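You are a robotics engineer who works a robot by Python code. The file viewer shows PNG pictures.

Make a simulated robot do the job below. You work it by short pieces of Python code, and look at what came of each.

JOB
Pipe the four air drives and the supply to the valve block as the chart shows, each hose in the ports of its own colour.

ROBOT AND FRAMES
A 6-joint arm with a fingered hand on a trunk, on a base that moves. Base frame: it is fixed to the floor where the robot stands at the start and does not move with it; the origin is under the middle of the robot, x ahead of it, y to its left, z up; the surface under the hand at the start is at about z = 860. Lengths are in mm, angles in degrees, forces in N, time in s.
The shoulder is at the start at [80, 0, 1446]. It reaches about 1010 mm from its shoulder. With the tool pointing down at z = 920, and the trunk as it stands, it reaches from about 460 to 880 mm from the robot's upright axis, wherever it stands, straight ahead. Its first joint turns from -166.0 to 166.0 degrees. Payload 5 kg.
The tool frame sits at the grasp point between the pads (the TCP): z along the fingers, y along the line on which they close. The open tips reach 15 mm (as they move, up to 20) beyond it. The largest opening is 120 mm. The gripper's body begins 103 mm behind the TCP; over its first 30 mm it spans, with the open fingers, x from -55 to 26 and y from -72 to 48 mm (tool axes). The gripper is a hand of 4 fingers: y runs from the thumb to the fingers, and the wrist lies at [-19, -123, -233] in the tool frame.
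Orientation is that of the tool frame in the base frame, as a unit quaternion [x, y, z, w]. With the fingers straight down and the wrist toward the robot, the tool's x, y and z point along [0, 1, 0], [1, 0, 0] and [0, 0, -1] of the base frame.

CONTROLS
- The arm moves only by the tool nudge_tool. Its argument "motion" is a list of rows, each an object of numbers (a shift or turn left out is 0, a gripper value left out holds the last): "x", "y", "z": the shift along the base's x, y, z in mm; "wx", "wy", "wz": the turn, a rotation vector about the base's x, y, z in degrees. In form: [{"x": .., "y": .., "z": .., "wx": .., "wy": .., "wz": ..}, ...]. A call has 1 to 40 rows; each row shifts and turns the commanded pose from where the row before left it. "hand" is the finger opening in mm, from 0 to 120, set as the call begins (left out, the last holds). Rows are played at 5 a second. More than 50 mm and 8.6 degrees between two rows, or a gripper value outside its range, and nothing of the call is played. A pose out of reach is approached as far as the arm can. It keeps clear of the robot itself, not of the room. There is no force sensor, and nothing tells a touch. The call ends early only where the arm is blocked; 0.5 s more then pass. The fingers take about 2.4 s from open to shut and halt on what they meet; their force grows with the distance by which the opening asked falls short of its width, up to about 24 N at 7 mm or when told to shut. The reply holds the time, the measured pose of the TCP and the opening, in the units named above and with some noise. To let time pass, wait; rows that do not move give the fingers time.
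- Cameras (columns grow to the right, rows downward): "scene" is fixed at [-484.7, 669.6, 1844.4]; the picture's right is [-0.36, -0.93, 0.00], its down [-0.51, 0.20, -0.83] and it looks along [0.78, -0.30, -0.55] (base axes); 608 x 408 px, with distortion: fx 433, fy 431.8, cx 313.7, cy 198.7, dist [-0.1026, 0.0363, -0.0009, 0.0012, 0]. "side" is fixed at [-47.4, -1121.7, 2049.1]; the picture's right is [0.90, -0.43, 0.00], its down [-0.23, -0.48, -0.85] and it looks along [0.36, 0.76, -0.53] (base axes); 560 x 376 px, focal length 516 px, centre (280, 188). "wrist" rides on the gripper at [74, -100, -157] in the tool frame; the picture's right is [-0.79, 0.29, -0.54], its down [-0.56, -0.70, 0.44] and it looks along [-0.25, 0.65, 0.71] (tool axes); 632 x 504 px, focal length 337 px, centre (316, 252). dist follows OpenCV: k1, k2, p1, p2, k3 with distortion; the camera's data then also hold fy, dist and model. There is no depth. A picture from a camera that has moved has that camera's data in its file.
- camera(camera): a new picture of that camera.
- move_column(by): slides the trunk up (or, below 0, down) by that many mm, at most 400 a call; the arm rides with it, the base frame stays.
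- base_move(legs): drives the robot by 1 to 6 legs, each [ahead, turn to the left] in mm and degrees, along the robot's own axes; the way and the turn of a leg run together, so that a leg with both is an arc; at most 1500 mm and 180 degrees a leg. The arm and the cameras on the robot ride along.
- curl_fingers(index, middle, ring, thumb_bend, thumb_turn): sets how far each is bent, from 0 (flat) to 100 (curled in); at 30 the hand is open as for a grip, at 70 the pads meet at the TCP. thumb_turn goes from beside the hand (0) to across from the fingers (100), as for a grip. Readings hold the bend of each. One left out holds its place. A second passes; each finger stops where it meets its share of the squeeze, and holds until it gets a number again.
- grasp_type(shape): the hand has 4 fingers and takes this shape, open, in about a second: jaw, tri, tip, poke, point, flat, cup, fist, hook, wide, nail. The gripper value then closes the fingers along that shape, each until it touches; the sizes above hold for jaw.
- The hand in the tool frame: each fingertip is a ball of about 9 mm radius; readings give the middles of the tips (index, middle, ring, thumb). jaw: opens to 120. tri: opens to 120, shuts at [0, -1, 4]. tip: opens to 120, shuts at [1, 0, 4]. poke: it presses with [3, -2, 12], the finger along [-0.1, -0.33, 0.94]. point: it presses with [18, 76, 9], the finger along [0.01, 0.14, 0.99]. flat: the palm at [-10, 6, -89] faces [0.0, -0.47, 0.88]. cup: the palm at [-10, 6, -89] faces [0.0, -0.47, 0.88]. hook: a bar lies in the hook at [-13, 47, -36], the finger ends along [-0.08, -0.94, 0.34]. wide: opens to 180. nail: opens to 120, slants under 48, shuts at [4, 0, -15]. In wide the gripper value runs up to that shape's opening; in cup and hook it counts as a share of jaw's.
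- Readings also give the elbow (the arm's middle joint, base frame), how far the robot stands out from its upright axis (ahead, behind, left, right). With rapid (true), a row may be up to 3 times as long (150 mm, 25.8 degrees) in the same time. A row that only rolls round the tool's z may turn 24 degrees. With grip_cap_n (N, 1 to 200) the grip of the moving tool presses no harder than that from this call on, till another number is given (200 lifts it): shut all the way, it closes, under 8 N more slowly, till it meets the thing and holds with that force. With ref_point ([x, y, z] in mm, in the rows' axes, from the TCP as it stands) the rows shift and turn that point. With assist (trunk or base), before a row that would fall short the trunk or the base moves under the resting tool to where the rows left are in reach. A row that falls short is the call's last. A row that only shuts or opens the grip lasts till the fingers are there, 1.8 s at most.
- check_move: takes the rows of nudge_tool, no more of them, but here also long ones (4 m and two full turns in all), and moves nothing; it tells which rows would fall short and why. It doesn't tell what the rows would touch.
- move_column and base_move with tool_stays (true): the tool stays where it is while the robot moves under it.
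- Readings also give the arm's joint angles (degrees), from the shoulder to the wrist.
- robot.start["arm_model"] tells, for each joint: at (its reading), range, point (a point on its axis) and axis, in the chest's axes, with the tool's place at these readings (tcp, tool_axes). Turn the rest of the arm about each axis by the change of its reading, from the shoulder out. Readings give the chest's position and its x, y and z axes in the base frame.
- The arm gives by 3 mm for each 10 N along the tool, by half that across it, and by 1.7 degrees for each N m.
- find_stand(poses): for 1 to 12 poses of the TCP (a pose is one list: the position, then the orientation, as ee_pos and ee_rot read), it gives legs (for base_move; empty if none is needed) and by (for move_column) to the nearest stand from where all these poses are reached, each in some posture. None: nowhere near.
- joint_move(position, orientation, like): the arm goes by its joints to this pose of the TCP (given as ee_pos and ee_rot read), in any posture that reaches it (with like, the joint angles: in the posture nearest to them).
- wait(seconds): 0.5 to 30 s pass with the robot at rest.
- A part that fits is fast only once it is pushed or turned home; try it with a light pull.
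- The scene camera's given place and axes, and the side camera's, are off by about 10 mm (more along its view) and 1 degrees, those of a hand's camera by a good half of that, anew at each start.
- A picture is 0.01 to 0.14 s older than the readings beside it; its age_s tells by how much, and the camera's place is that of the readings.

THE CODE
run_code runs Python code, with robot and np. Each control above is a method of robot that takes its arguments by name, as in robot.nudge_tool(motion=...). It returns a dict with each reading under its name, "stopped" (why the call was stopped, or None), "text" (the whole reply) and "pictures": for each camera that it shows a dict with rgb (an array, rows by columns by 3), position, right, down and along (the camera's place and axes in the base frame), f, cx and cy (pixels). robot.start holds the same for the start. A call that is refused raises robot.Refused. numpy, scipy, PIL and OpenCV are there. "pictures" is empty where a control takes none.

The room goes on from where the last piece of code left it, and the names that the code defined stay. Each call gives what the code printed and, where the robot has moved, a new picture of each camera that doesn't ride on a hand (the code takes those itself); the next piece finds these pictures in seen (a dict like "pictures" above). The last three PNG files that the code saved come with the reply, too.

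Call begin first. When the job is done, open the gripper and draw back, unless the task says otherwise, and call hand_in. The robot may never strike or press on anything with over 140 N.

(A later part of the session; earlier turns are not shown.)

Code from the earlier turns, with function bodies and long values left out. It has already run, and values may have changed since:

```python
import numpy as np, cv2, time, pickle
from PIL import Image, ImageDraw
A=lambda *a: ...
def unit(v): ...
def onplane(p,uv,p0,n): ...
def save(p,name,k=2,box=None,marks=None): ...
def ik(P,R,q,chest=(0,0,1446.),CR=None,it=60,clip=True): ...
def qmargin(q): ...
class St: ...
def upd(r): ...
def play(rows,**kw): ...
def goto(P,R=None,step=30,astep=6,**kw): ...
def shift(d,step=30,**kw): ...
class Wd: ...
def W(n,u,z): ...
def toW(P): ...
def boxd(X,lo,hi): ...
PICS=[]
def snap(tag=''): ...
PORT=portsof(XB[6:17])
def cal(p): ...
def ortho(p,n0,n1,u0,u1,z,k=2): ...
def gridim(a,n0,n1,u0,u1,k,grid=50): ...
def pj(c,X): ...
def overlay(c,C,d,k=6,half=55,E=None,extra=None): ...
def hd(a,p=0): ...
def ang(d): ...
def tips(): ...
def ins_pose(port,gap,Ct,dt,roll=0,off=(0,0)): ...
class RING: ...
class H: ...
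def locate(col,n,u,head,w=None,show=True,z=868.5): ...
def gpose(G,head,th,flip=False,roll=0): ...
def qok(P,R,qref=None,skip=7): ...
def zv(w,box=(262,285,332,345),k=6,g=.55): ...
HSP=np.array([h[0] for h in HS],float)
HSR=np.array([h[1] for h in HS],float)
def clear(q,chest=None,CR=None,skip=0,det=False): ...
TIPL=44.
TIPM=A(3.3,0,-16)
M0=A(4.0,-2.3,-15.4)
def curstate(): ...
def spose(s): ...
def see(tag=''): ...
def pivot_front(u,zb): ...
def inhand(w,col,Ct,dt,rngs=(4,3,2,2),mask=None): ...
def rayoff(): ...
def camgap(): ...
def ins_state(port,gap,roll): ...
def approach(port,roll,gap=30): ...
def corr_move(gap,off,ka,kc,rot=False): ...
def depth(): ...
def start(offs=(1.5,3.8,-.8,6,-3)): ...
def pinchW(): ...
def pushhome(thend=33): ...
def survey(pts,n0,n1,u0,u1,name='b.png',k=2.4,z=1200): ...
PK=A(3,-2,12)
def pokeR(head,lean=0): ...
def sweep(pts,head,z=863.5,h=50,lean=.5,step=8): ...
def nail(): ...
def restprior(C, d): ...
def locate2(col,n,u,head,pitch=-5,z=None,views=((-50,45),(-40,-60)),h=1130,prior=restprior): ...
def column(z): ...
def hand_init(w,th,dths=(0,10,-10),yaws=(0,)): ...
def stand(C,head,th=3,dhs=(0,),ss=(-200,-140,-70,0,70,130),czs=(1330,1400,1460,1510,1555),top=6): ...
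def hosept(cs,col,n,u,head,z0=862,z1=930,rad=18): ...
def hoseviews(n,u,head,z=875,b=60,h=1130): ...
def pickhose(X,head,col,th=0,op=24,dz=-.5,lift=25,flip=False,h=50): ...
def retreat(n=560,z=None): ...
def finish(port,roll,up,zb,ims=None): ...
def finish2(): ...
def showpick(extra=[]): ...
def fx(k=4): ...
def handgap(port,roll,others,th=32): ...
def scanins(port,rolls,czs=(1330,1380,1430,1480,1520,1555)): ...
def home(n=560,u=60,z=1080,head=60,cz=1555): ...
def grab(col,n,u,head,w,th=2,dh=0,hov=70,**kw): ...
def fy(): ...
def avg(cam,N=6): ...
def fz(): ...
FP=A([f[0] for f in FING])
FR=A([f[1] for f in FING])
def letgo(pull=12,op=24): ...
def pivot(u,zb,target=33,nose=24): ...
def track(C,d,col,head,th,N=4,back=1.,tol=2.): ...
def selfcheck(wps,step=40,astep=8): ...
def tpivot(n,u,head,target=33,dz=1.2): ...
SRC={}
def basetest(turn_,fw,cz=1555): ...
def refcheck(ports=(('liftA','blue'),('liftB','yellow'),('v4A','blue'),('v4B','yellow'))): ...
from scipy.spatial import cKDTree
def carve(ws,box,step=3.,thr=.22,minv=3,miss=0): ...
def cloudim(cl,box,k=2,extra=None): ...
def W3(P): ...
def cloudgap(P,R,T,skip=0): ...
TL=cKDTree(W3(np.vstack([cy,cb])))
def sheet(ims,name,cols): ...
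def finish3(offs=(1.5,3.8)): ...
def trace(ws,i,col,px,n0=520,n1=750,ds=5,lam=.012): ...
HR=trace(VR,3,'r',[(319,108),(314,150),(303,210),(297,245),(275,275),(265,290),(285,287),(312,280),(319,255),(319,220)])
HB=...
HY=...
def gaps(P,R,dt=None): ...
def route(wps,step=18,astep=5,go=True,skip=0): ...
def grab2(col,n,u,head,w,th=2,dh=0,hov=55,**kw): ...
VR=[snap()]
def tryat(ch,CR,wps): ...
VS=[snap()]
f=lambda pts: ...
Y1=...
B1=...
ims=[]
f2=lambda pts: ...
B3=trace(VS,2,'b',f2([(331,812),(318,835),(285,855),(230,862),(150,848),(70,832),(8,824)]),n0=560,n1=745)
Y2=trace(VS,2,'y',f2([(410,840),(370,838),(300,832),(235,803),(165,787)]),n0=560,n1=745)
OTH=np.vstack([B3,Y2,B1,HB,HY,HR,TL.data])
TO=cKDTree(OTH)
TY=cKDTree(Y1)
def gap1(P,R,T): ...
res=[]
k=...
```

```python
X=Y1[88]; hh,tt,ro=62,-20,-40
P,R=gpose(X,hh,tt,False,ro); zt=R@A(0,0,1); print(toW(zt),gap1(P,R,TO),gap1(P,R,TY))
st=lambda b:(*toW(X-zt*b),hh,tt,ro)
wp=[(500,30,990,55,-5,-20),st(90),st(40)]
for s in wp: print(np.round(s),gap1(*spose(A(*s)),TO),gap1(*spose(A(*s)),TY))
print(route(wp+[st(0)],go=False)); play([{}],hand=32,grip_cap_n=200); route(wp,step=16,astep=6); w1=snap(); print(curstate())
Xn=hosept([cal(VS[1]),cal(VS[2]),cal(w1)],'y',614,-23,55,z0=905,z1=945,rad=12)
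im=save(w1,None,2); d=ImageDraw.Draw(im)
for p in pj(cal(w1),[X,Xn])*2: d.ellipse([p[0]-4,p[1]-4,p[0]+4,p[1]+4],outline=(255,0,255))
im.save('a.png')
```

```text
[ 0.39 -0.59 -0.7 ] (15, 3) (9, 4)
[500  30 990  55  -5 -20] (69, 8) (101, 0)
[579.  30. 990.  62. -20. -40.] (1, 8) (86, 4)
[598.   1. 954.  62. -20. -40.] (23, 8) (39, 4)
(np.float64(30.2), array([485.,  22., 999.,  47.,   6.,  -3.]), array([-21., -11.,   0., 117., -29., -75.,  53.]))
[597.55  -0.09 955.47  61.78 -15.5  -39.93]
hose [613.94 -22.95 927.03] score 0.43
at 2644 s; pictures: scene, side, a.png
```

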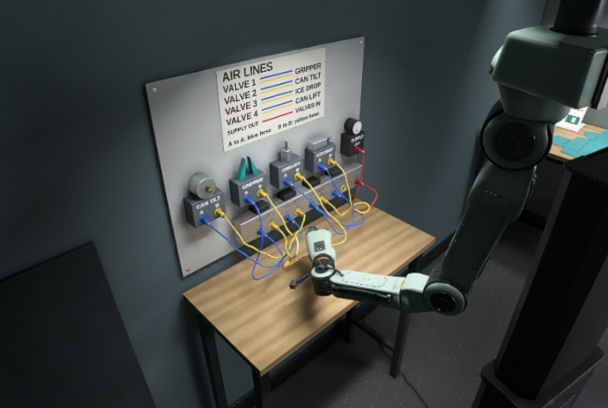

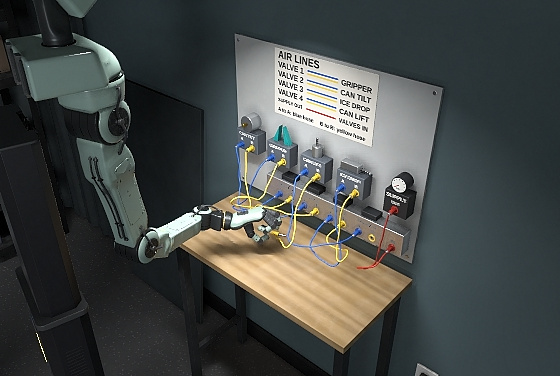

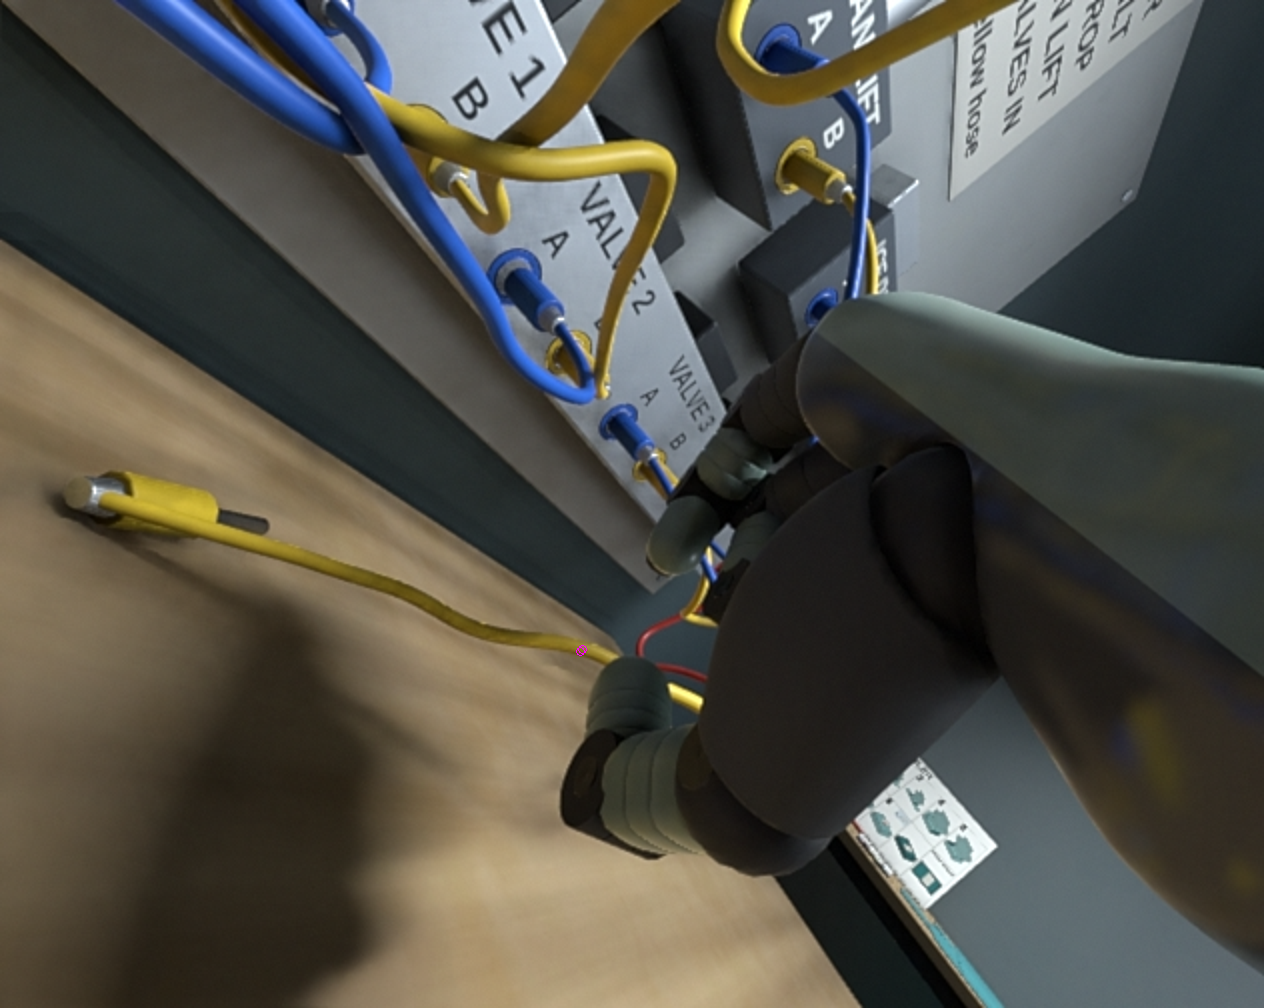

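```python
P,R=gpose(Xn+zt*1.5,hh,tt,False,ro); goto(P,R,step=9); upd(robot.wait(seconds=.5)); e=Xn+zt*1.5-St.P-St.R@TIPM; print(toW(e)); w1=snap()
play([{}],hand=0,grip_cap_n=8); upd(robot.wait(seconds=.8)); w2=snap(); t=tips(); print('tip spacing %.1f'%np.linalg.norm(t[0]-t[3]))
sheet([zv(w,(160,200,400,380),2.8,.8) for w in (w1,w2)],'a.png',2)
```

```text
[-0.51 -0.42  1.3 ]
tip spacing 18.6
at 2649 s; pictures: scene, side, a.png
```

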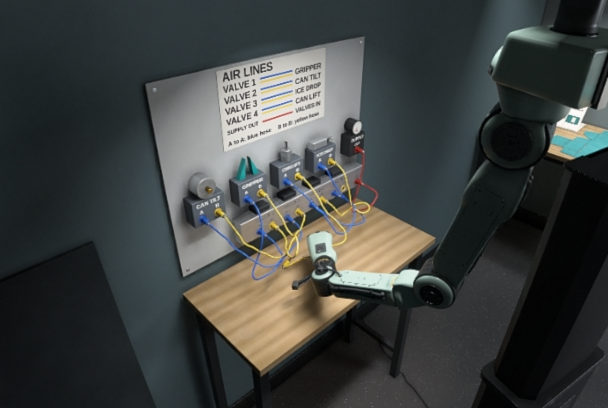

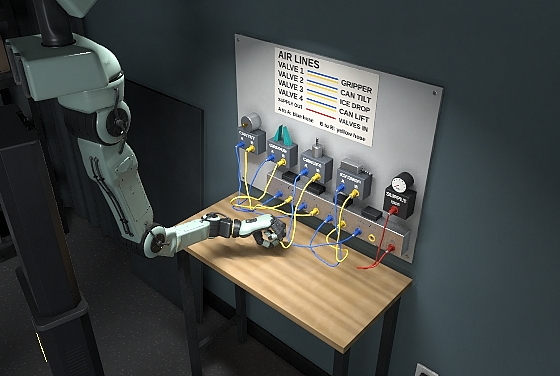

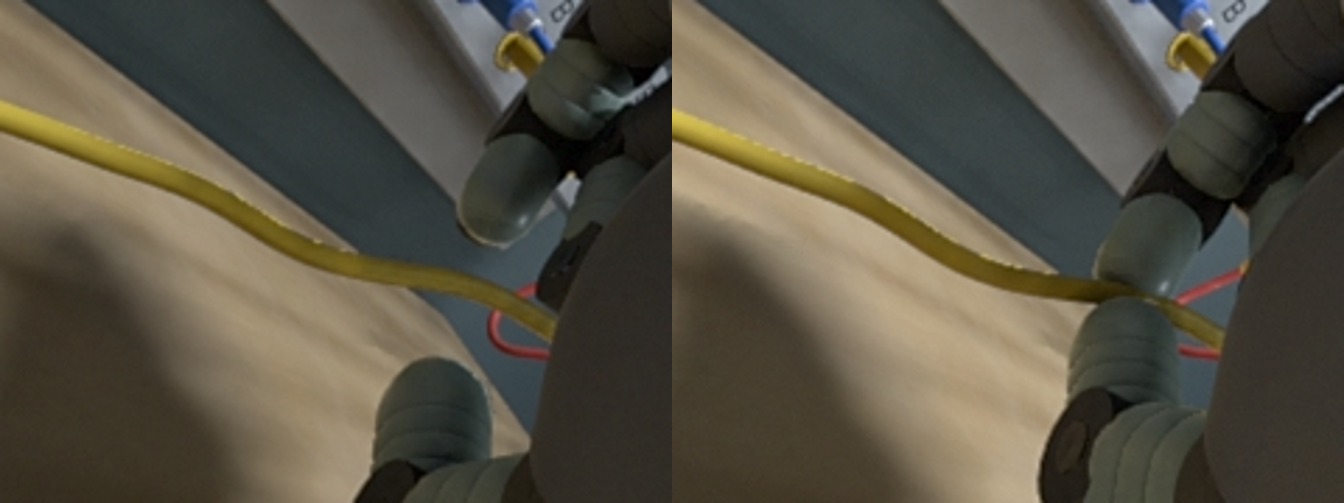

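```python
play([{}],hand=0,grip_cap_n=12)
route([(550,-30,928,65,-18,-30),(490,-60,935,78,-15,-15)],step=12); a=[save(snap(),None,1)]
route([(485,-70,1040,80,-20,-10)],step=14); a.append(save(snap(),None,1)); t=tips(); print('tip spacing %.1f'%np.linalg.norm(t[0]-t[3]))
sheet(a+fx(3)[:1],'a.png',3)
```

```text
tip spacing 20.0
at 2655 s; pictures: scene, side, a.png
```

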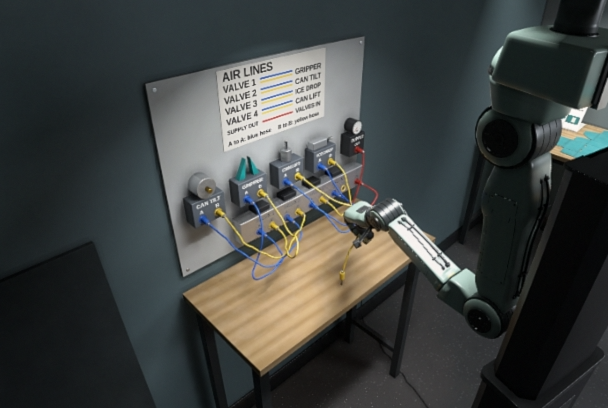

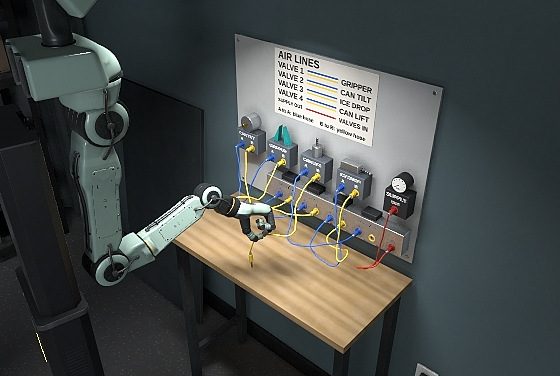

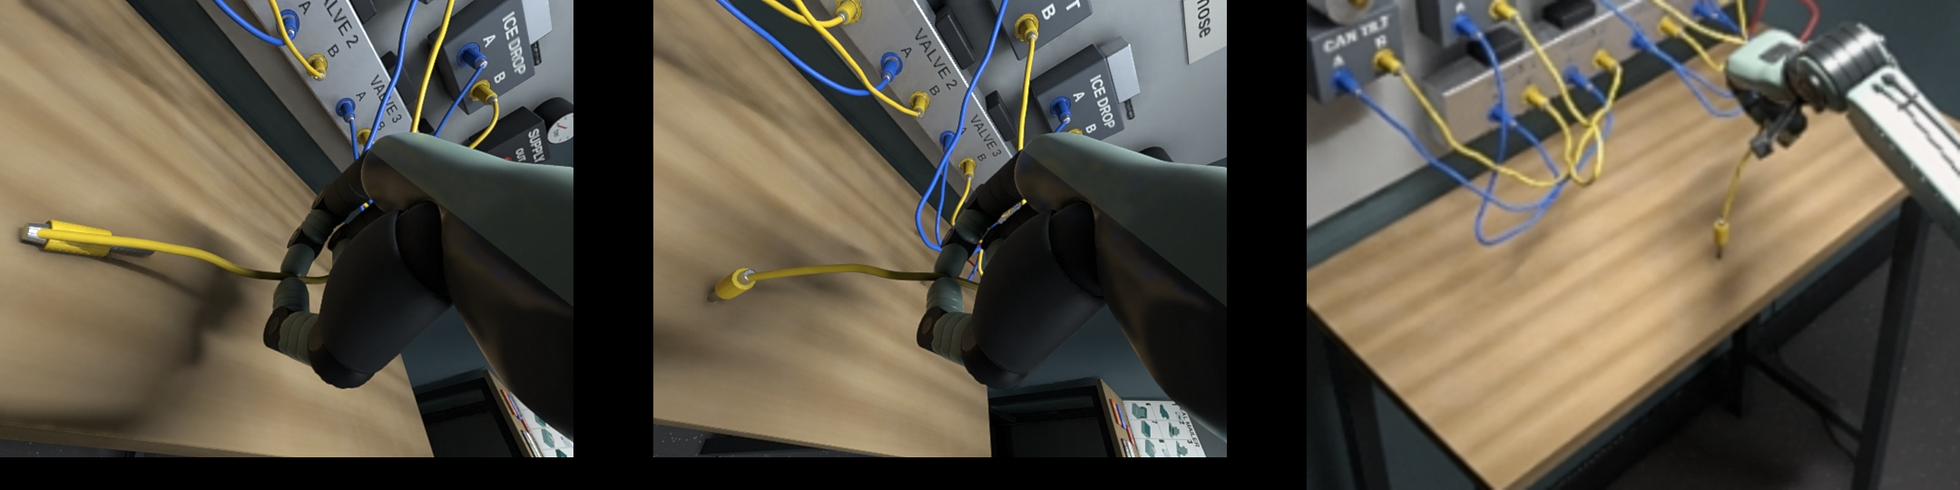

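```python
route([(480,-50,1050,80,-20,-10),(480,-20,1050,82,-20,-10)],step=10); upd(robot.wait(seconds=1)); a=[save(snap(),None,1)]
route([(482,-30,1025,82,-18,-10),(488,-65,990,84,-15,-10),(495,-90,945,86,-12,-8)],step=9); a.append(save(snap(),None,1)); t=tips(); print('tip spacing %.1f'%np.linalg.norm(t[0]-t[3]))
sheet(a+fx(3)[1:],'a.png',3)
```

```text
tip spacing 19.9
at 2665 s; pictures: scene, side, a.png
```

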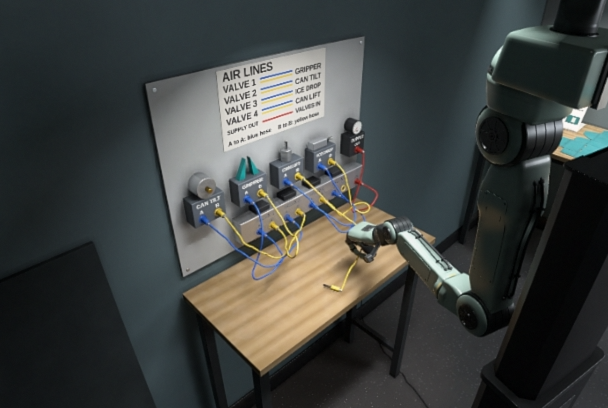

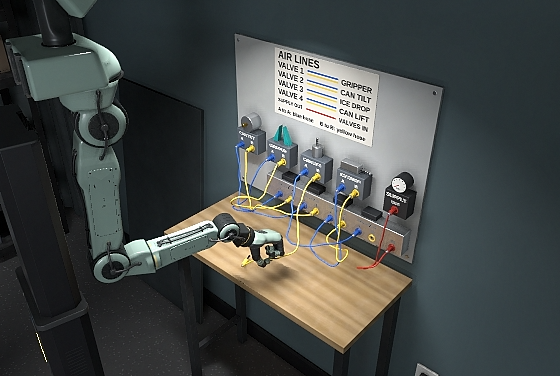

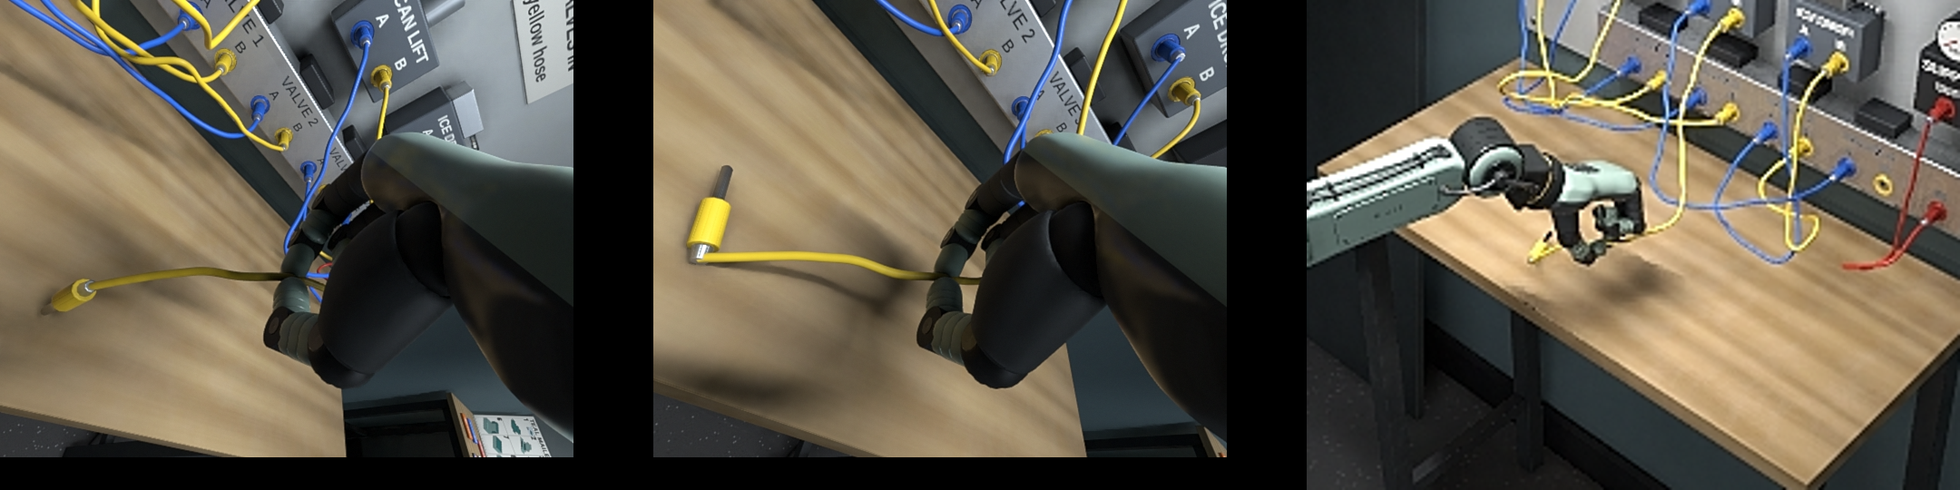

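```python
route([(520,-85,942,100,-15,-8)],step=7); a=[save(snap(),None,1)]
play([{}],hand=12,grip_cap_n=200); upd(robot.wait(seconds=.8)); play([{}],hand=30); upd(robot.wait(seconds=1)); a.append(save(snap(),None,1))
zt=St.R@A(0,0,1); shift(-zt*35+W(-12,0,0),step=10); a.append(save(snap(),None,1))
sheet(a,'a.png',3)
```

```text
at 2673 s; pictures: scene, side, a.png
```

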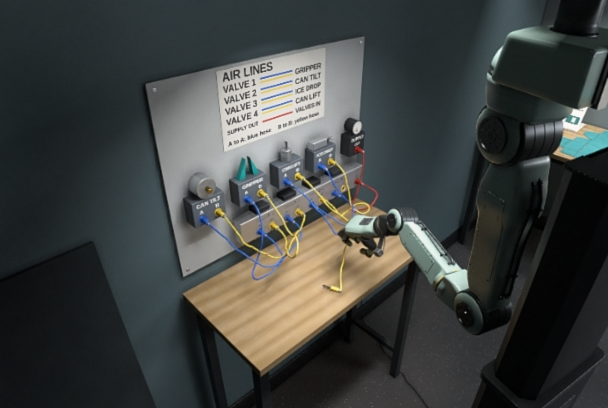

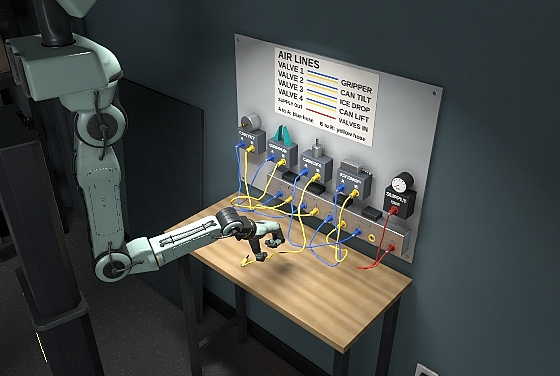

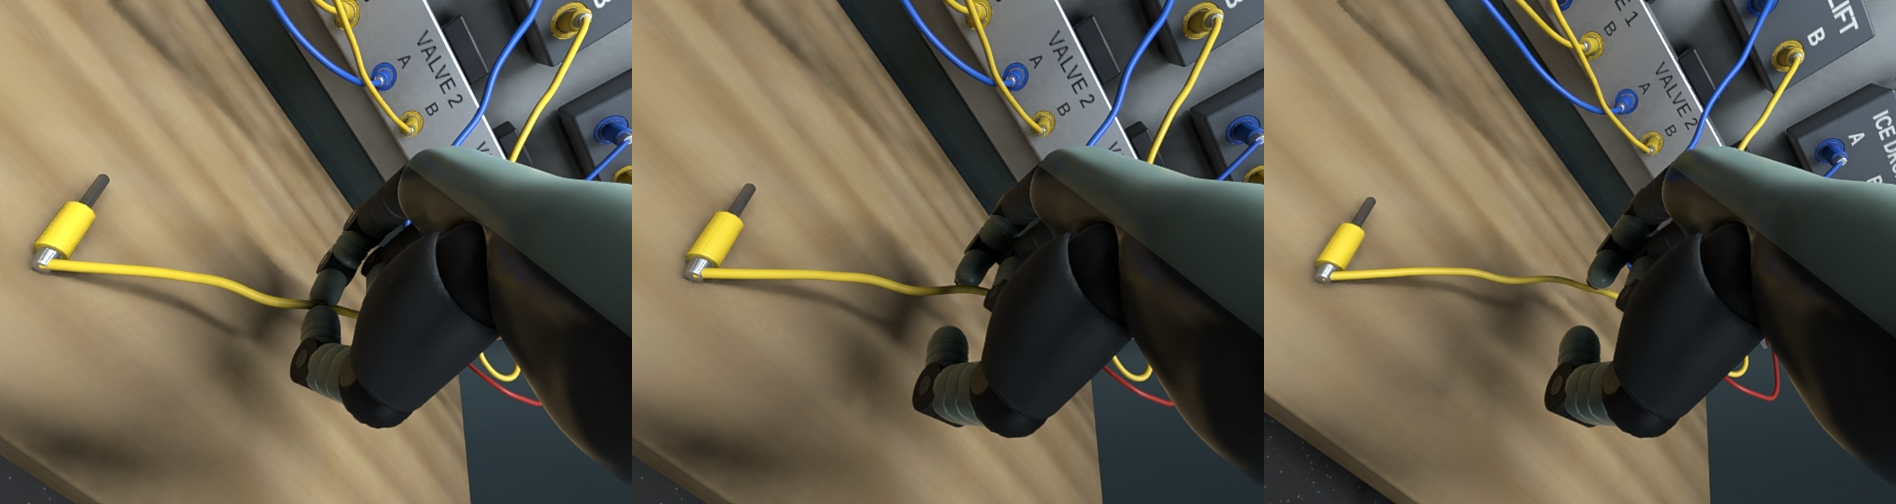

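```python
route([(470,-70,1020,85,-5,0)],step=14); w0=snap(); route([(470,10,1000,35,3)],step=20,astep=7); w1=snap()
C0,d0=locate('y',500,15,8,w=w1)
cs=[cal(w0),cal(w1),cal(PICS[-3])]
for u in (-10,-30,-50): hosept(cs,'y',490+(-u)*.4,u,115,z0=862,z1=935,rad=25)
sheet([gridim(ortho(cal(w1),400,640,-120,140,866,2.5),400,640,-120,140,2.5),locate.im[1],fx(3)[1]],'a.png',3)
```

```text
plug [497.41  11.2  870.75] [42.14 -9.85] cost 0.07 [23]
hose [499.9   -7.25 888.66] score 0.38
hose [514.38 -24.22 899.12] score 0.37
hose [525.2  -42.91 906.74] score 0.32
at 2678 s; pictures: scene, side, a.png
```

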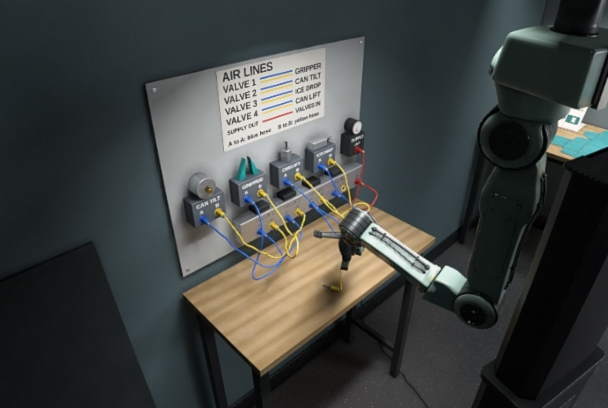

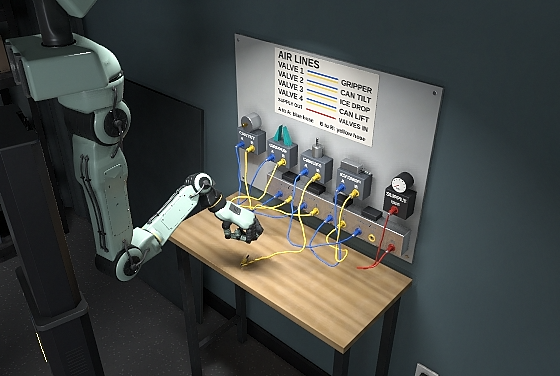

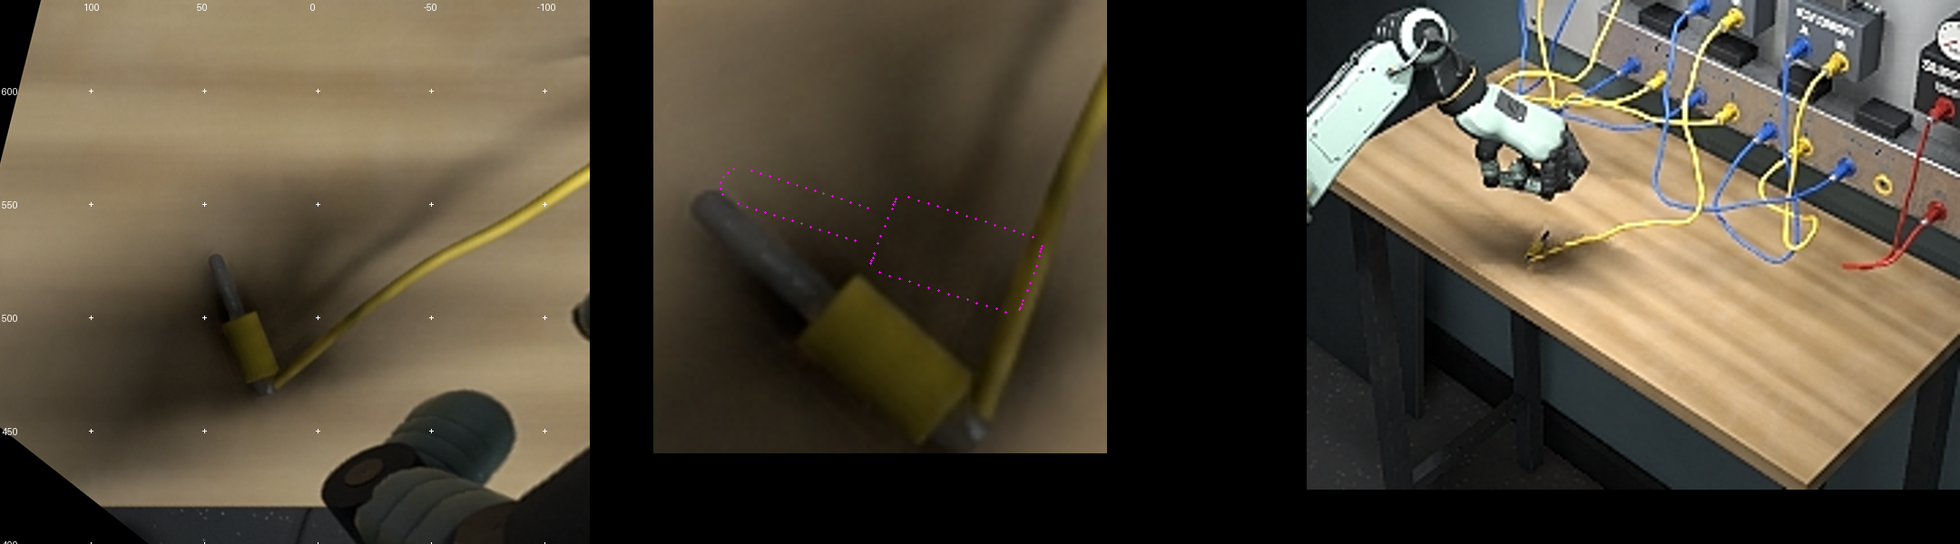

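```python
C0,d0=locate('y',487,32,20,w=w1); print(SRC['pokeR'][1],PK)
pts=[(515,13),(513,38),(502,57),(486,68),(472,72)]
R=pokeR(50,.5)
for p in pts: q,m=qok(W(p[0],p[1],863.5)-R@PK,R); print(q.round(),round(m))
print(toW(R@A(0,0,1)))
```

```text
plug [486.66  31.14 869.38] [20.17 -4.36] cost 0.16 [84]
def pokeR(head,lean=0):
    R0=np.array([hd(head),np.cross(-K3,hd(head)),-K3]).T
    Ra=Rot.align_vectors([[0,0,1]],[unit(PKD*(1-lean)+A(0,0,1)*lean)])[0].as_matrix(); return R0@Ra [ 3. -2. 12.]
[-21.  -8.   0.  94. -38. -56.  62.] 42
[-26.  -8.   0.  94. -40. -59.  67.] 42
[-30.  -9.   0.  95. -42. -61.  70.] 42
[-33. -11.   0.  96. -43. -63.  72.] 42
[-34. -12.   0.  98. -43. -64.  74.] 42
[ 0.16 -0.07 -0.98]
at 2678 s; pictures: none, as the robot has not moved
```

```python
upd(robot.grasp_type(shape='poke')); upd(robot.wait(seconds=.5))
ws=sweep(pts,50,h=55,step=6); shift(W(-10,10,50),step=18); a=fx(3)[1]; nail(); H.head=50; w1=snap()
sheet([zv(w,(130,150,430,400),1.8,.8) for w in ws]+[gridim(ortho(cal(w1),400,640,-100,160,866,2),400,640,-100,160,2),a],'a.png',4); print(curstate())
```

```text
[458.78  82.87 996.28  50.48   2.24  -8.63]
at 2696 s; pictures: scene, side, a.png
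```

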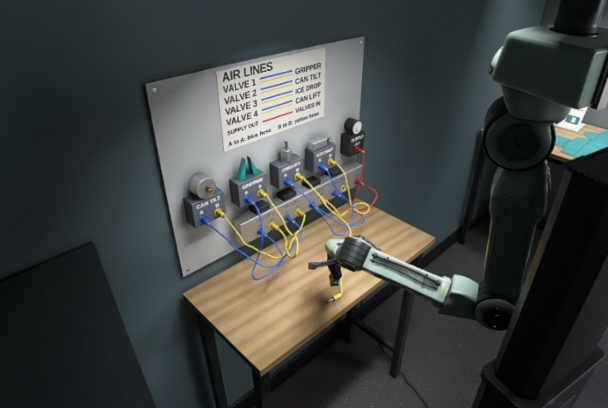

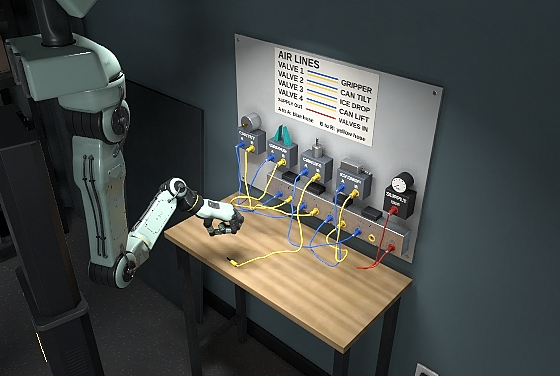

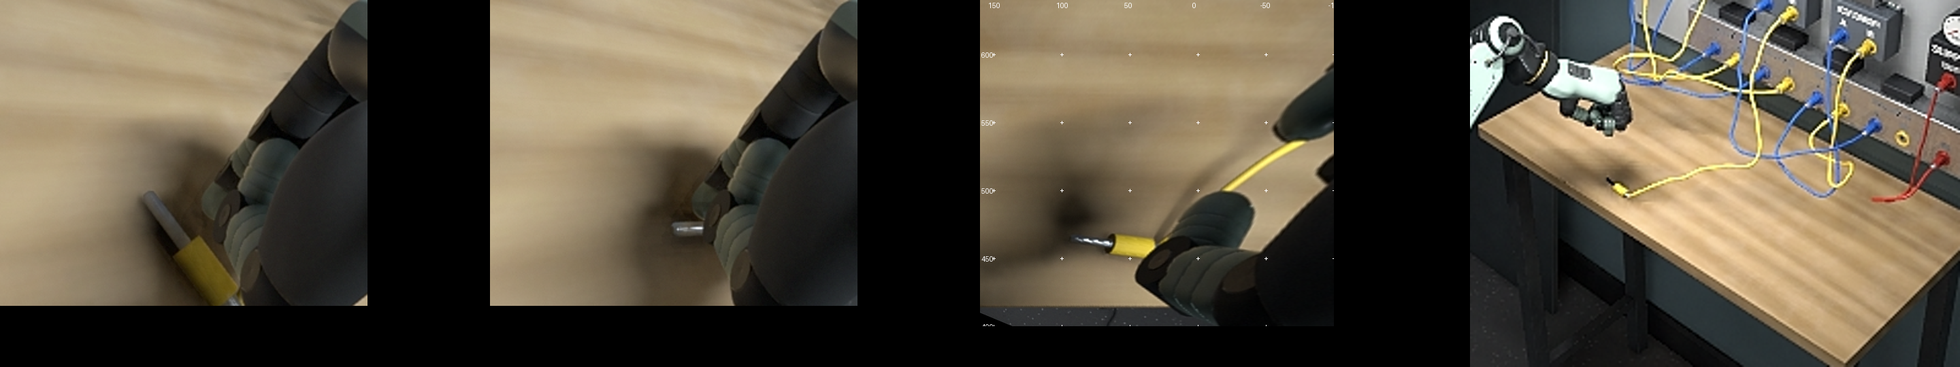

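```python
c=cal(VR[2])
for p in [(416,188),(203,165),(565,208),(722,226),(568,32),(750,50),(703,330),(697,432),(432,262),(527,296)]: print(p,toW(onplane(c,A(*p)/2,Wd.n*765.8,Wd.n)).round())
HB=trace(VR,2,'b',A(*[(220,168),(250,250),(285,350),(318,408),(358,455),(395,510),(420,570),(415,605),(380,625),(300,617),(245,592),(207,562),(200,520),(215,450),(238,395)])/2)
HY=trace(VR,2,'y',A(*[(330,178),(312,220),(312,300),(335,380),(358,450),(372,510),(395,565),(425,590),(448,570),(453,535),(435,503),(380,508),(330,507),(298,488),(293,450),(320,410)])/2)
for h in (HB,HY): print(len(h)*4,[tuple(int(v) for v in p) for p in toW(h[::8])])
print(Wd.wall,Wd.face)
```

```text
(416, 188) [ 766. -252. 1115.]
(203, 165) [ 766. -138. 1114.]
(565, 208) [ 766. -332. 1114.]
(722, 226) [ 766. -415. 1115.]
(568, 32) [ 766. -333. 1193.]
(750, 50) [ 766. -413. 1194.]
(703, 330) [ 766. -415. 1051.]
(697, 432) [ 766. -424.  971.]
(432, 262) [ 766. -255. 1074.]
(527, 296) [ 766. -310. 1060.]
496 [(722, -177, 1131), (713, -182, 1102), (704, -191, 1072), (691, -203, 1046), (681, -218, 1020), (660, -240, 1019), (664, -243, 989), (651, -258, 965), (630, -266, 943), (609, -247, 935), (604, -217, 943), (606, -187, 952), (619, -159, 960), (645, -145, 971), (675, -138, 980), (706, -133, 986)]
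460 [(721, -226, 1134), (697, -224, 1112), (683, -226, 1085), (676, -232, 1054), (669, -235, 1023), (659, -237, 994), (647, -248, 967), (624, -268, 961), (628, -291, 973), (656, -281, 979), (673, -258, 967), (679, -231, 952), (679, -203, 948), (678, -184, 972), (704, -184, 988)]
815.0 765.7631882649748
at 2696 s; pictures: none, as the robot has not moved
```

```python
BOX=[([765.8,-252,1115],[815,-144,1196]),([765.8,-414,1115],[815,-333,1265]),([765.8,-425,970],[815,165,1052]),([772,-312,1050],[815,-250,1076]),([812,-900,0],[900,900,2000]),([775,-280,1195],[815,-160,1235]),([765.8,-92,1115],[815,16,1196])]
PL=np.vstack([PORT[p]-Wd.n*t for p in PORT if p!='v4B' for t in np.arange(0,38,3)]); TP=cKDTree(PL)
ALLX=np.vstack([FP,HSP[1:]]); ALLR=np.r_[FR,HSR[1:]]; ALLX=ALLX[np.r_[0:21,23:25,26:len(ALLX)]]; ALLR=ALLR[np.r_[0:21,23:25,26:len(ALLR)]]
def allgap(P,R):
    X=P+ALLX@R.T; Xw=toW(X); o={}
    d=np.array([boxd(Xw,*b) for b in BOX])-ALLR; o['box']=(round(d.min()),)+tuple(int(v) for v in np.unravel_index(d.argmin(),d.shape))
    d=TP.query(X)[0]-ALLR-7; o['plug']=(round(d.min()),int(d.argmin()))
    for k,h in dict(y=HY,b=HB,r=HR).items(): d=cKDTree(h).query(X)[0]-ALLR-3; o[k]=(round(d.min()),int(d.argmin()))
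    return o
for hh in (15,25,35,45):
    for th0,nose in ((28,26),(40,38)):
        G=W(775,-244,0)-hd(hh)*41*np.cos(np.radians(nose)); G[2]=1115.2-3-41*np.sin(np.radians(nose))+3.5
        for th in (th0,nose+37):
            P,R=gpose(G,hh,th); q,e=ik(P,R,St.q,St.chest,St.CR); print(hh,th,toW(G).round(),allgap(P,R),round(qmargin(q)) if e<.5 else -99,q[3].round())
```

```text
15 28 [ 739. -254. 1098.] {'box': (21, 0, 0), 'plug': (-5, 24), 'y': (-12, 24), 'b': (14, 24), 'r': (42, 21)} 51 77.0
15 63 [ 739. -254. 1098.] {'box': (20, 0, 0), 'plug': (15, 24), 'y': (-18, 24), 'b': (16, 14), 'r': (40, 21)} 70 77.0
15 40 [ 744. -252. 1090.] {'box': (18, 3, 1), 'plug': (0, 24), 'y': (-17, 24), 'b': (12, 24), 'r': (40, 21)} 63 78.0
15 75 [ 744. -252. 1090.] {'box': (19, 3, 0), 'plug': (22, 24), 'y': (-20, 24), 'b': (12, 24), 'r': (38, 21)} 67 69.0
25 28 [ 742. -260. 1098.] {'box': (11, 1, 21), 'plug': (-3, 24), 'y': (-13, 24), 'b': (26, 14), 'r': (30, 22)} 54 76.0
25 63 [ 742. -260. 1098.] {'box': (16, 1, 4), 'plug': (18, 13), 'y': (-14, 24), 'b': (26, 13), 'r': (26, 22)} 71 73.0
25 40 [ 746. -258. 1090.] {'box': (13, 1, 21), 'plug': (2, 24), 'y': (-21, 24), 'b': (23, 14), 'r': (27, 22)} 65 76.0
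25 75 [ 746. -258. 1090.] {'box': (15, 3, 1), 'plug': (25, 24), 'y': (-18, 24), 'b': (23, 14), 'r': (24, 22)} 62 64.0
35 28 [ 745. -265. 1098.] {'box': (-1, 1, 21), 'plug': (2, 24), 'y': (-6, 24), 'b': (35, 13), 'r': (15, 22)} 56 73.0
35 63 [ 745. -265. 1098.] {'box': (5, 1, 4), 'plug': (14, 7), 'y': (0, 14), 'b': (35, 13), 'r': (10, 22)} 64 66.0
35 40 [ 749. -263. 1090.] {'box': (-1, 1, 21), 'plug': (7, 24), 'y': (-9, 24), 'b': (32, 13), 'r': (13, 22)} 65 72.0
35 75 [ 749. -263. 1090.] {'box': (9, 3, 23), 'plug': (21, 7), 'y': (-3, 24), 'b': (32, 13), 'r': (12, 22)} 54 56.0
45 28 [ 749. -270. 1098.] {'box': (-8, 1, 21), 'plug': (5, 10), 'y': (4, 14), 'b': (44, 13), 'r': (5, 10)} 56 68.0
45 63 [ 749. -270. 1098.] {'box': (-7, 1, 5), 'plug': (0, 7), 'y': (12, 14), 'b': (45, 13), 'r': (1, 10)} 53 55.0
45 40 [ 752. -267. 1090.] {'box': (-11, 1, 21), 'plug': (14, 24), 'y': (4, 24), 'b': (40, 13), 'r': (7, 10)} 63 65.0
45 75 [ 752. -267. 1090.] {'box': (-3, 1, 21), 'plug': (9, 7), 'y': (12, 24), 'b': (41, 13), 'r': (1, 7)} 39 41.0
at 2696 s; pictures: none, as the robot has not moved
```

```python
def pivot2(T,head,zb=1115.2,t0=0,up=36,nose=33,target=38):
    zc=lambda a: zb-3-41*np.sin(np.radians(a))+3.5
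    hv=toW(hd(head)); G=A(T[0],T[1],0)-hv*41*np.cos(np.radians(up)); B=G-hv*40; th=t0+up
    return ([(B[0],B[1],zc(up)-8,head,th),(G[0],G[1],zc(up)-8,head,th)],[(G[0],G[1],zc(up),head,th),(G[0],G[1],zc(nose),head,th+1),(G[0],G[1],zc(nose),head,target+nose)],[(G[0],G[1],zc(nose)-8,head,target+nose),(B[0],B[1],zc(nose)-8,head,target+nose)])
PV=pivot2((776,-243),25)
C1=[(459,48,895,82,2),(470,20,1000,55,5),(500,-60,1110,25,20),(570,-200,1150,15,35),(630,-305,1130,20,38),(680,-300,1095,25,38)]
C2=[(690,-300,1070,12,55,8),(690,-305,1030,0,40,14),(695,-305,995,0,32,14)]
for s in C1[3:]+PV[0]+PV[1]+PV[2]+C2: print(np.round(s),allgap(*spose(A(*(list(s)+[0]*(6-len(s)))))))
print(route([(459,48,870,82,2)]+C1+PV[0]+PV[1]+PV[2]+C2,go=False,skip=7)); print(selfcheck([(459,45,925,82,2),(459,48,870,82,2)]+C1)[:200])
for ro in (8,12,16):
    for gap,th in ((5,30),(-27,33)):
        dt=A(np.cos(np.radians(th)),0,np.sin(np.radians(th))); print(ro,gap,allgap(*ins_pose('v4B',gap,M0,dt,ro)))
```

```text
[ 570 -200 1150   15   35] {'box': (176, 0, 2), 'plug': (134, 2), 'y': (108, 2), 'b': (136, 1), 'r': (190, 4)}
[ 630 -305 1130   20   38] {'box': (113, 1, 2), 'plug': (77, 3), 'y': (78, 13), 'b': (113, 12), 'r': (84, 3)}
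[ 680 -300 1095   25   38] {'box': (62, 1, 3), 'plug': (29, 4), 'y': (32, 13), 'b': (69, 13), 'r': (29, 4)}
[ 710. -274. 1084.   25.   36.] {'box': (34, 1, 4), 'plug': (24, 21), 'y': (-1, 13), 'b': (35, 13), 'r': (26, 21)}
[ 746. -257. 1084.   25.   36.] {'box': (8, 3, 2), 'plug': (3, 24), 'y': (-24, 24), 'b': (21, 14), 'r': (28, 22)}
[ 746. -257. 1092.   25.   36.] {'box': (12, 1, 21), 'plug': (-1, 24), 'y': (-21, 24), 'b': (22, 14), 'r': (29, 22)}
[ 746. -257. 1093.   25.   37.] {'box': (12, 1, 21), 'plug': (-1, 24), 'y': (-19, 24), 'b': (23, 14), 'r': (29, 22)}
[ 746. -257. 1093.   25.   71.] {'box': (17, 1, 4), 'plug': (20, 24), 'y': (-19, 24), 'b': (23, 14), 'r': (25, 22)}
[ 746. -257. 1085.   25.   71.] {'box': (11, 3, 2), 'plug': (26, 24), 'y': (-19, 24), 'b': (21, 14), 'r': (25, 22)}
[ 710. -274. 1085.   25.   71.] {'box': (43, 3, 2), 'plug': (37, 21), 'y': (-1, 13), 'b': (36, 13), 'r': (28, 21)}
[ 690 -300 1070   12   55    8] {'box': (62, 2, 2), 'plug': (55, 4), 'y': (20, 13), 'b': (51, 13), 'r': (31, 4)}
[ 690 -305 1030    0   40   14] {'box': (64, 2, 1), 'plug': (51, 12), 'y': (16, 24), 'b': (30, 13), 'r': (33, 2)}
[ 695 -305  995    0   32   14] {'box': (58, 0, 20), 'plug': (26, 13), 'y': (8, 24), 'b': (9, 24), 'r': (18, 9)}
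(np.float64(17.7), array([ 500.,  -60., 1110.,   25.,   20.,    0.]), array([ -8.,  -5.,   0., 129., -24., -88.,  60.]))
would fall short: row 2, 3, 4, 5, 6 (row 2: the arm would meet the robot's body; short by 17.0 mm and 6.0 degrees; another posture of the arm reaches the last pose; with assist the robot looks for a p
8 5 {'box': (34, 0, 20), 'plug': (2, 20), 'y': (2, 20), 'b': (16, 24), 'r': (5, 3)}
8 -27 {'box': (5, 2, 2), 'plug': (-8, 20), 'y': (-1, 20), 'b': (32, 19), 'r': (-16, 21)}
12 5 {'box': (34, 0, 20), 'plug': (9, 13), 'y': (10, 20), 'b': (19, 24), 'r': (5, 3)}
12 -27 {'box': (5, 2, 2), 'plug': (1, 20), 'y': (7, 20), 'b': (37, 19), 'r': (-15, 21)}
16 5 {'box': (34, 0, 20), 'plug': (11, 13), 'y': (18, 24), 'b': (22, 24), 'r': (5, 3)}
16 -27 {'box': (5, 2, 2), 'plug': (2, 4), 'y': (17, 20), 'b': (42, 19), 'r': (-13, 21)}
at 2696 s; pictures: scene, side
```

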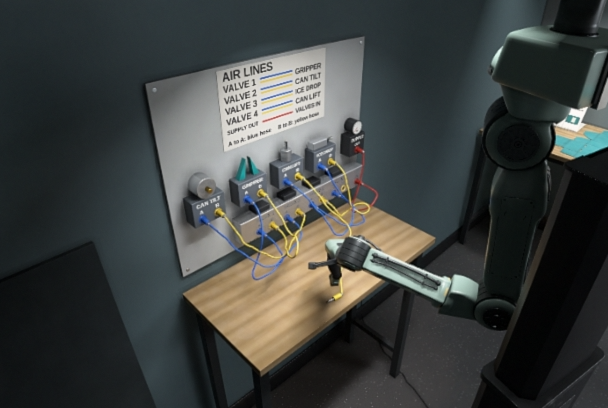

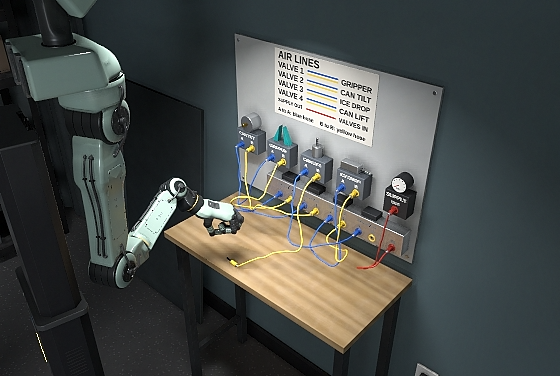

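```python
r=upd(robot.base_move(legs=[[-25,0]],tool_stays=True)); upd(robot.wait(seconds=1)); print(r['robot x, y, heading'])
column(1520); print(curstate(),St.q.round())
print(selfcheck([(459,45,925,82,2),(459,48,870,82,2)]+C1)[:200])
print(route([(459,48,870,82,2)]+C1+PV[0]+PV[1]+PV[2]+C2,go=False,skip=7))
for gap,th in ((30,25),(5,25),(-30,35)):
    dt=A(np.cos(np.radians(th)),0,np.sin(np.radians(th))); print(qok(*ins_pose('v4B',gap,M0,dt,14))[0].round())
for s in PV[1]: print(qok(*spose(A(*s,0)))[0].round())
```

```text
[-69.9, 50.3, 9.9]
[459.23  81.45 996.88  50.56   2.32  -8.69] [-34. -10.   0. 119. -39. -82.  57.]
every row is in reach
fingertips at the last pose, as now bent (base frame): [[760.0, -21.0, 1094.0], [714.0, -30.0, 1117.0], [696.0, -44.0, 1111.0], [724.0, 10.0, 1095.0]]
(np.float64(17.7), array([ 500.,  -60., 1110.,   25.,   20.,    0.]), array([ -7.,   1.,   0., 129., -23., -94.,  57.]))
[ 14.  37.   0.  57. -13. -65.  76.]
[ 13.  41.   0.  49. -14. -61.  78.]
[ 13.  43.   0.  43. -14. -49.  86.]
[ 12.  32.   0.  74.  -3. -56.  54.]
[ 12.  32.   0.  74.  -2. -55.  54.]
[ 17.  25.   0.  68.  41. -24.  36.]
at 2700 s; pictures: scene, side
```

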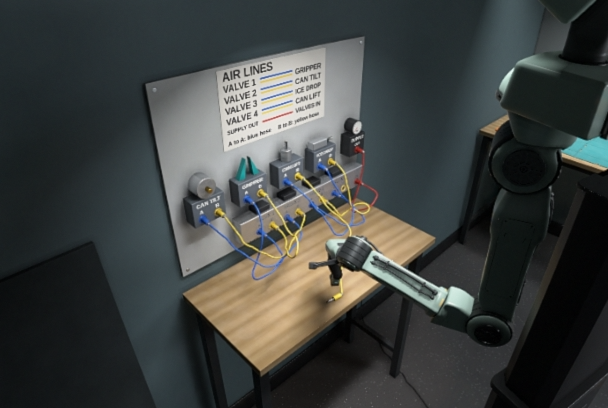

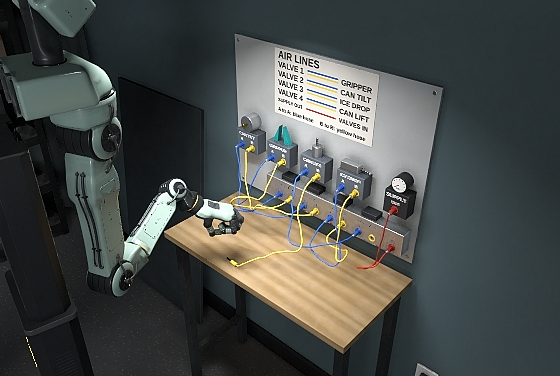

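```python
route([(455,20,985,75,2,0)],step=18); w1=snap()
grab2('y',459,48,82,w1,hov=48,h=36,lift=25)
```

```text
plug [459.63  51.92 868.95] [82.4  -0.79] cost 0.08 [86]
[459.72  51.95 868.49] [81.85 -1.83] cost 0.23 [86, 86]
at [0.46 0.61 0.11]
in hand: th 2.1 yawoff -2.5 ahead -0.0 low 2.8 cost 0.25 [62]
[459.16  49.55 894.1   81.77   1.95  -0.11]
at 2715 s; pictures: scene, side, a.png
```

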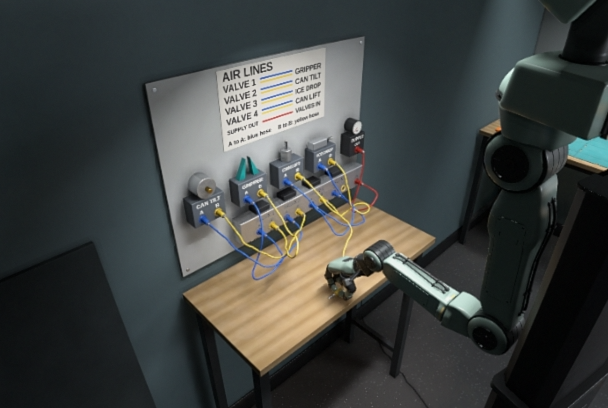

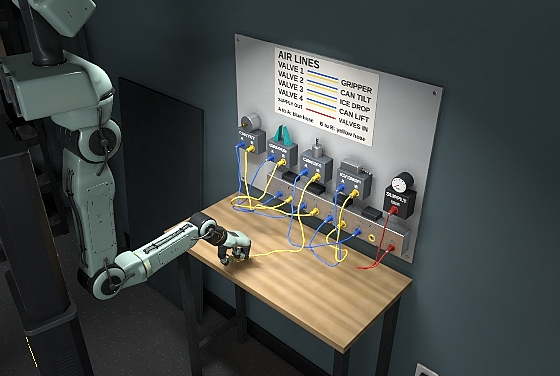

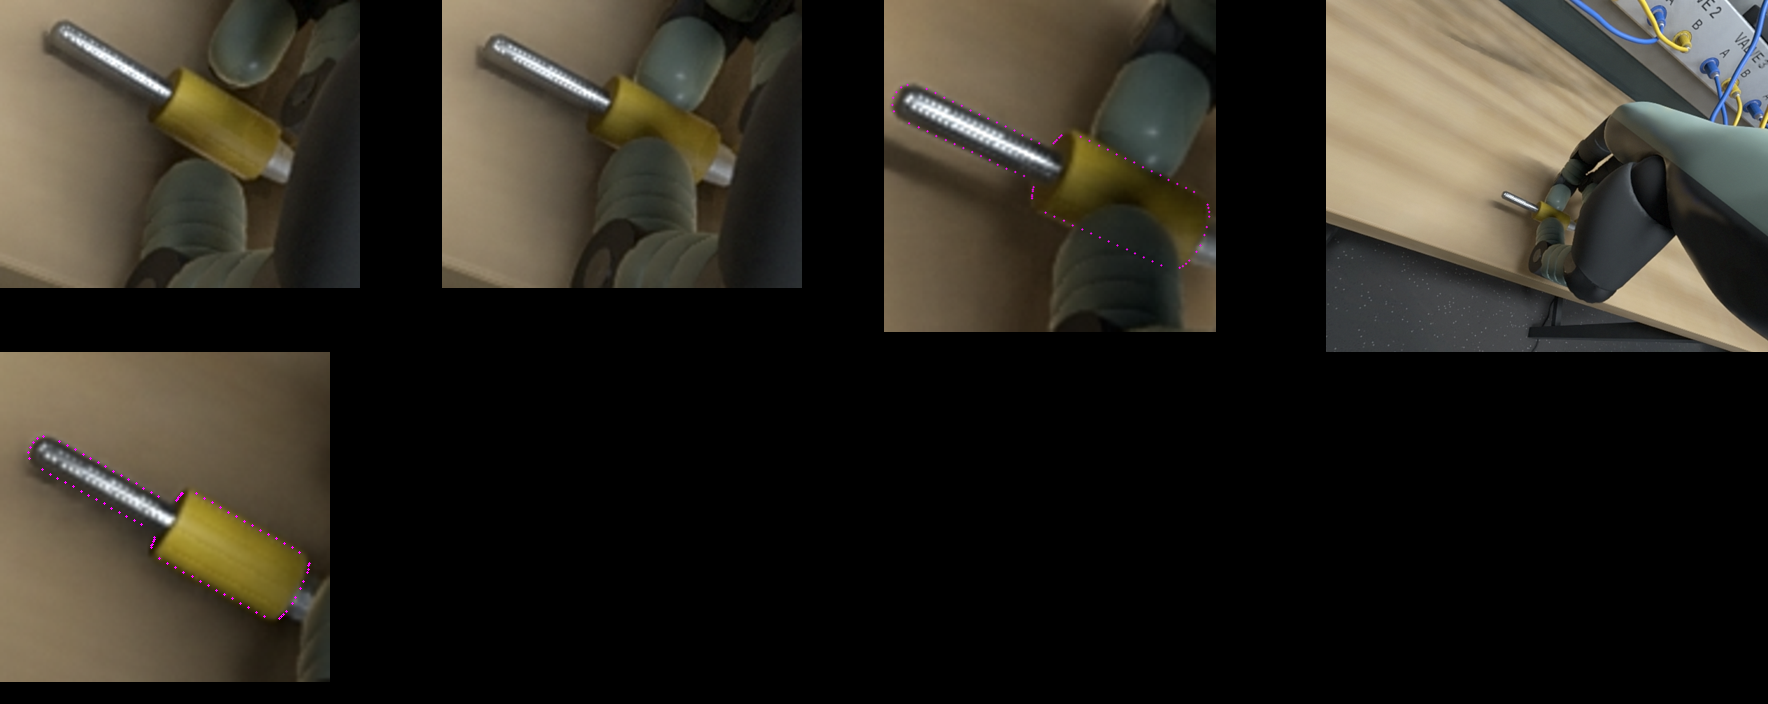

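```python
route([(470,45,1000,65,4),(490,10,1110,35,16),(530,-100,1150,18,28),(570,-220,1150,15,35)],step=18); i0=see('mid'); a=fx(3)
sheet([i0]+a,'a.png',3)
```

```text
mid in hand: th 6.5 yawoff 2.3 ahead 2.7 low 0.2 cost 0.38 [64]
at 2722 s; pictures: scene, side, a.png
```

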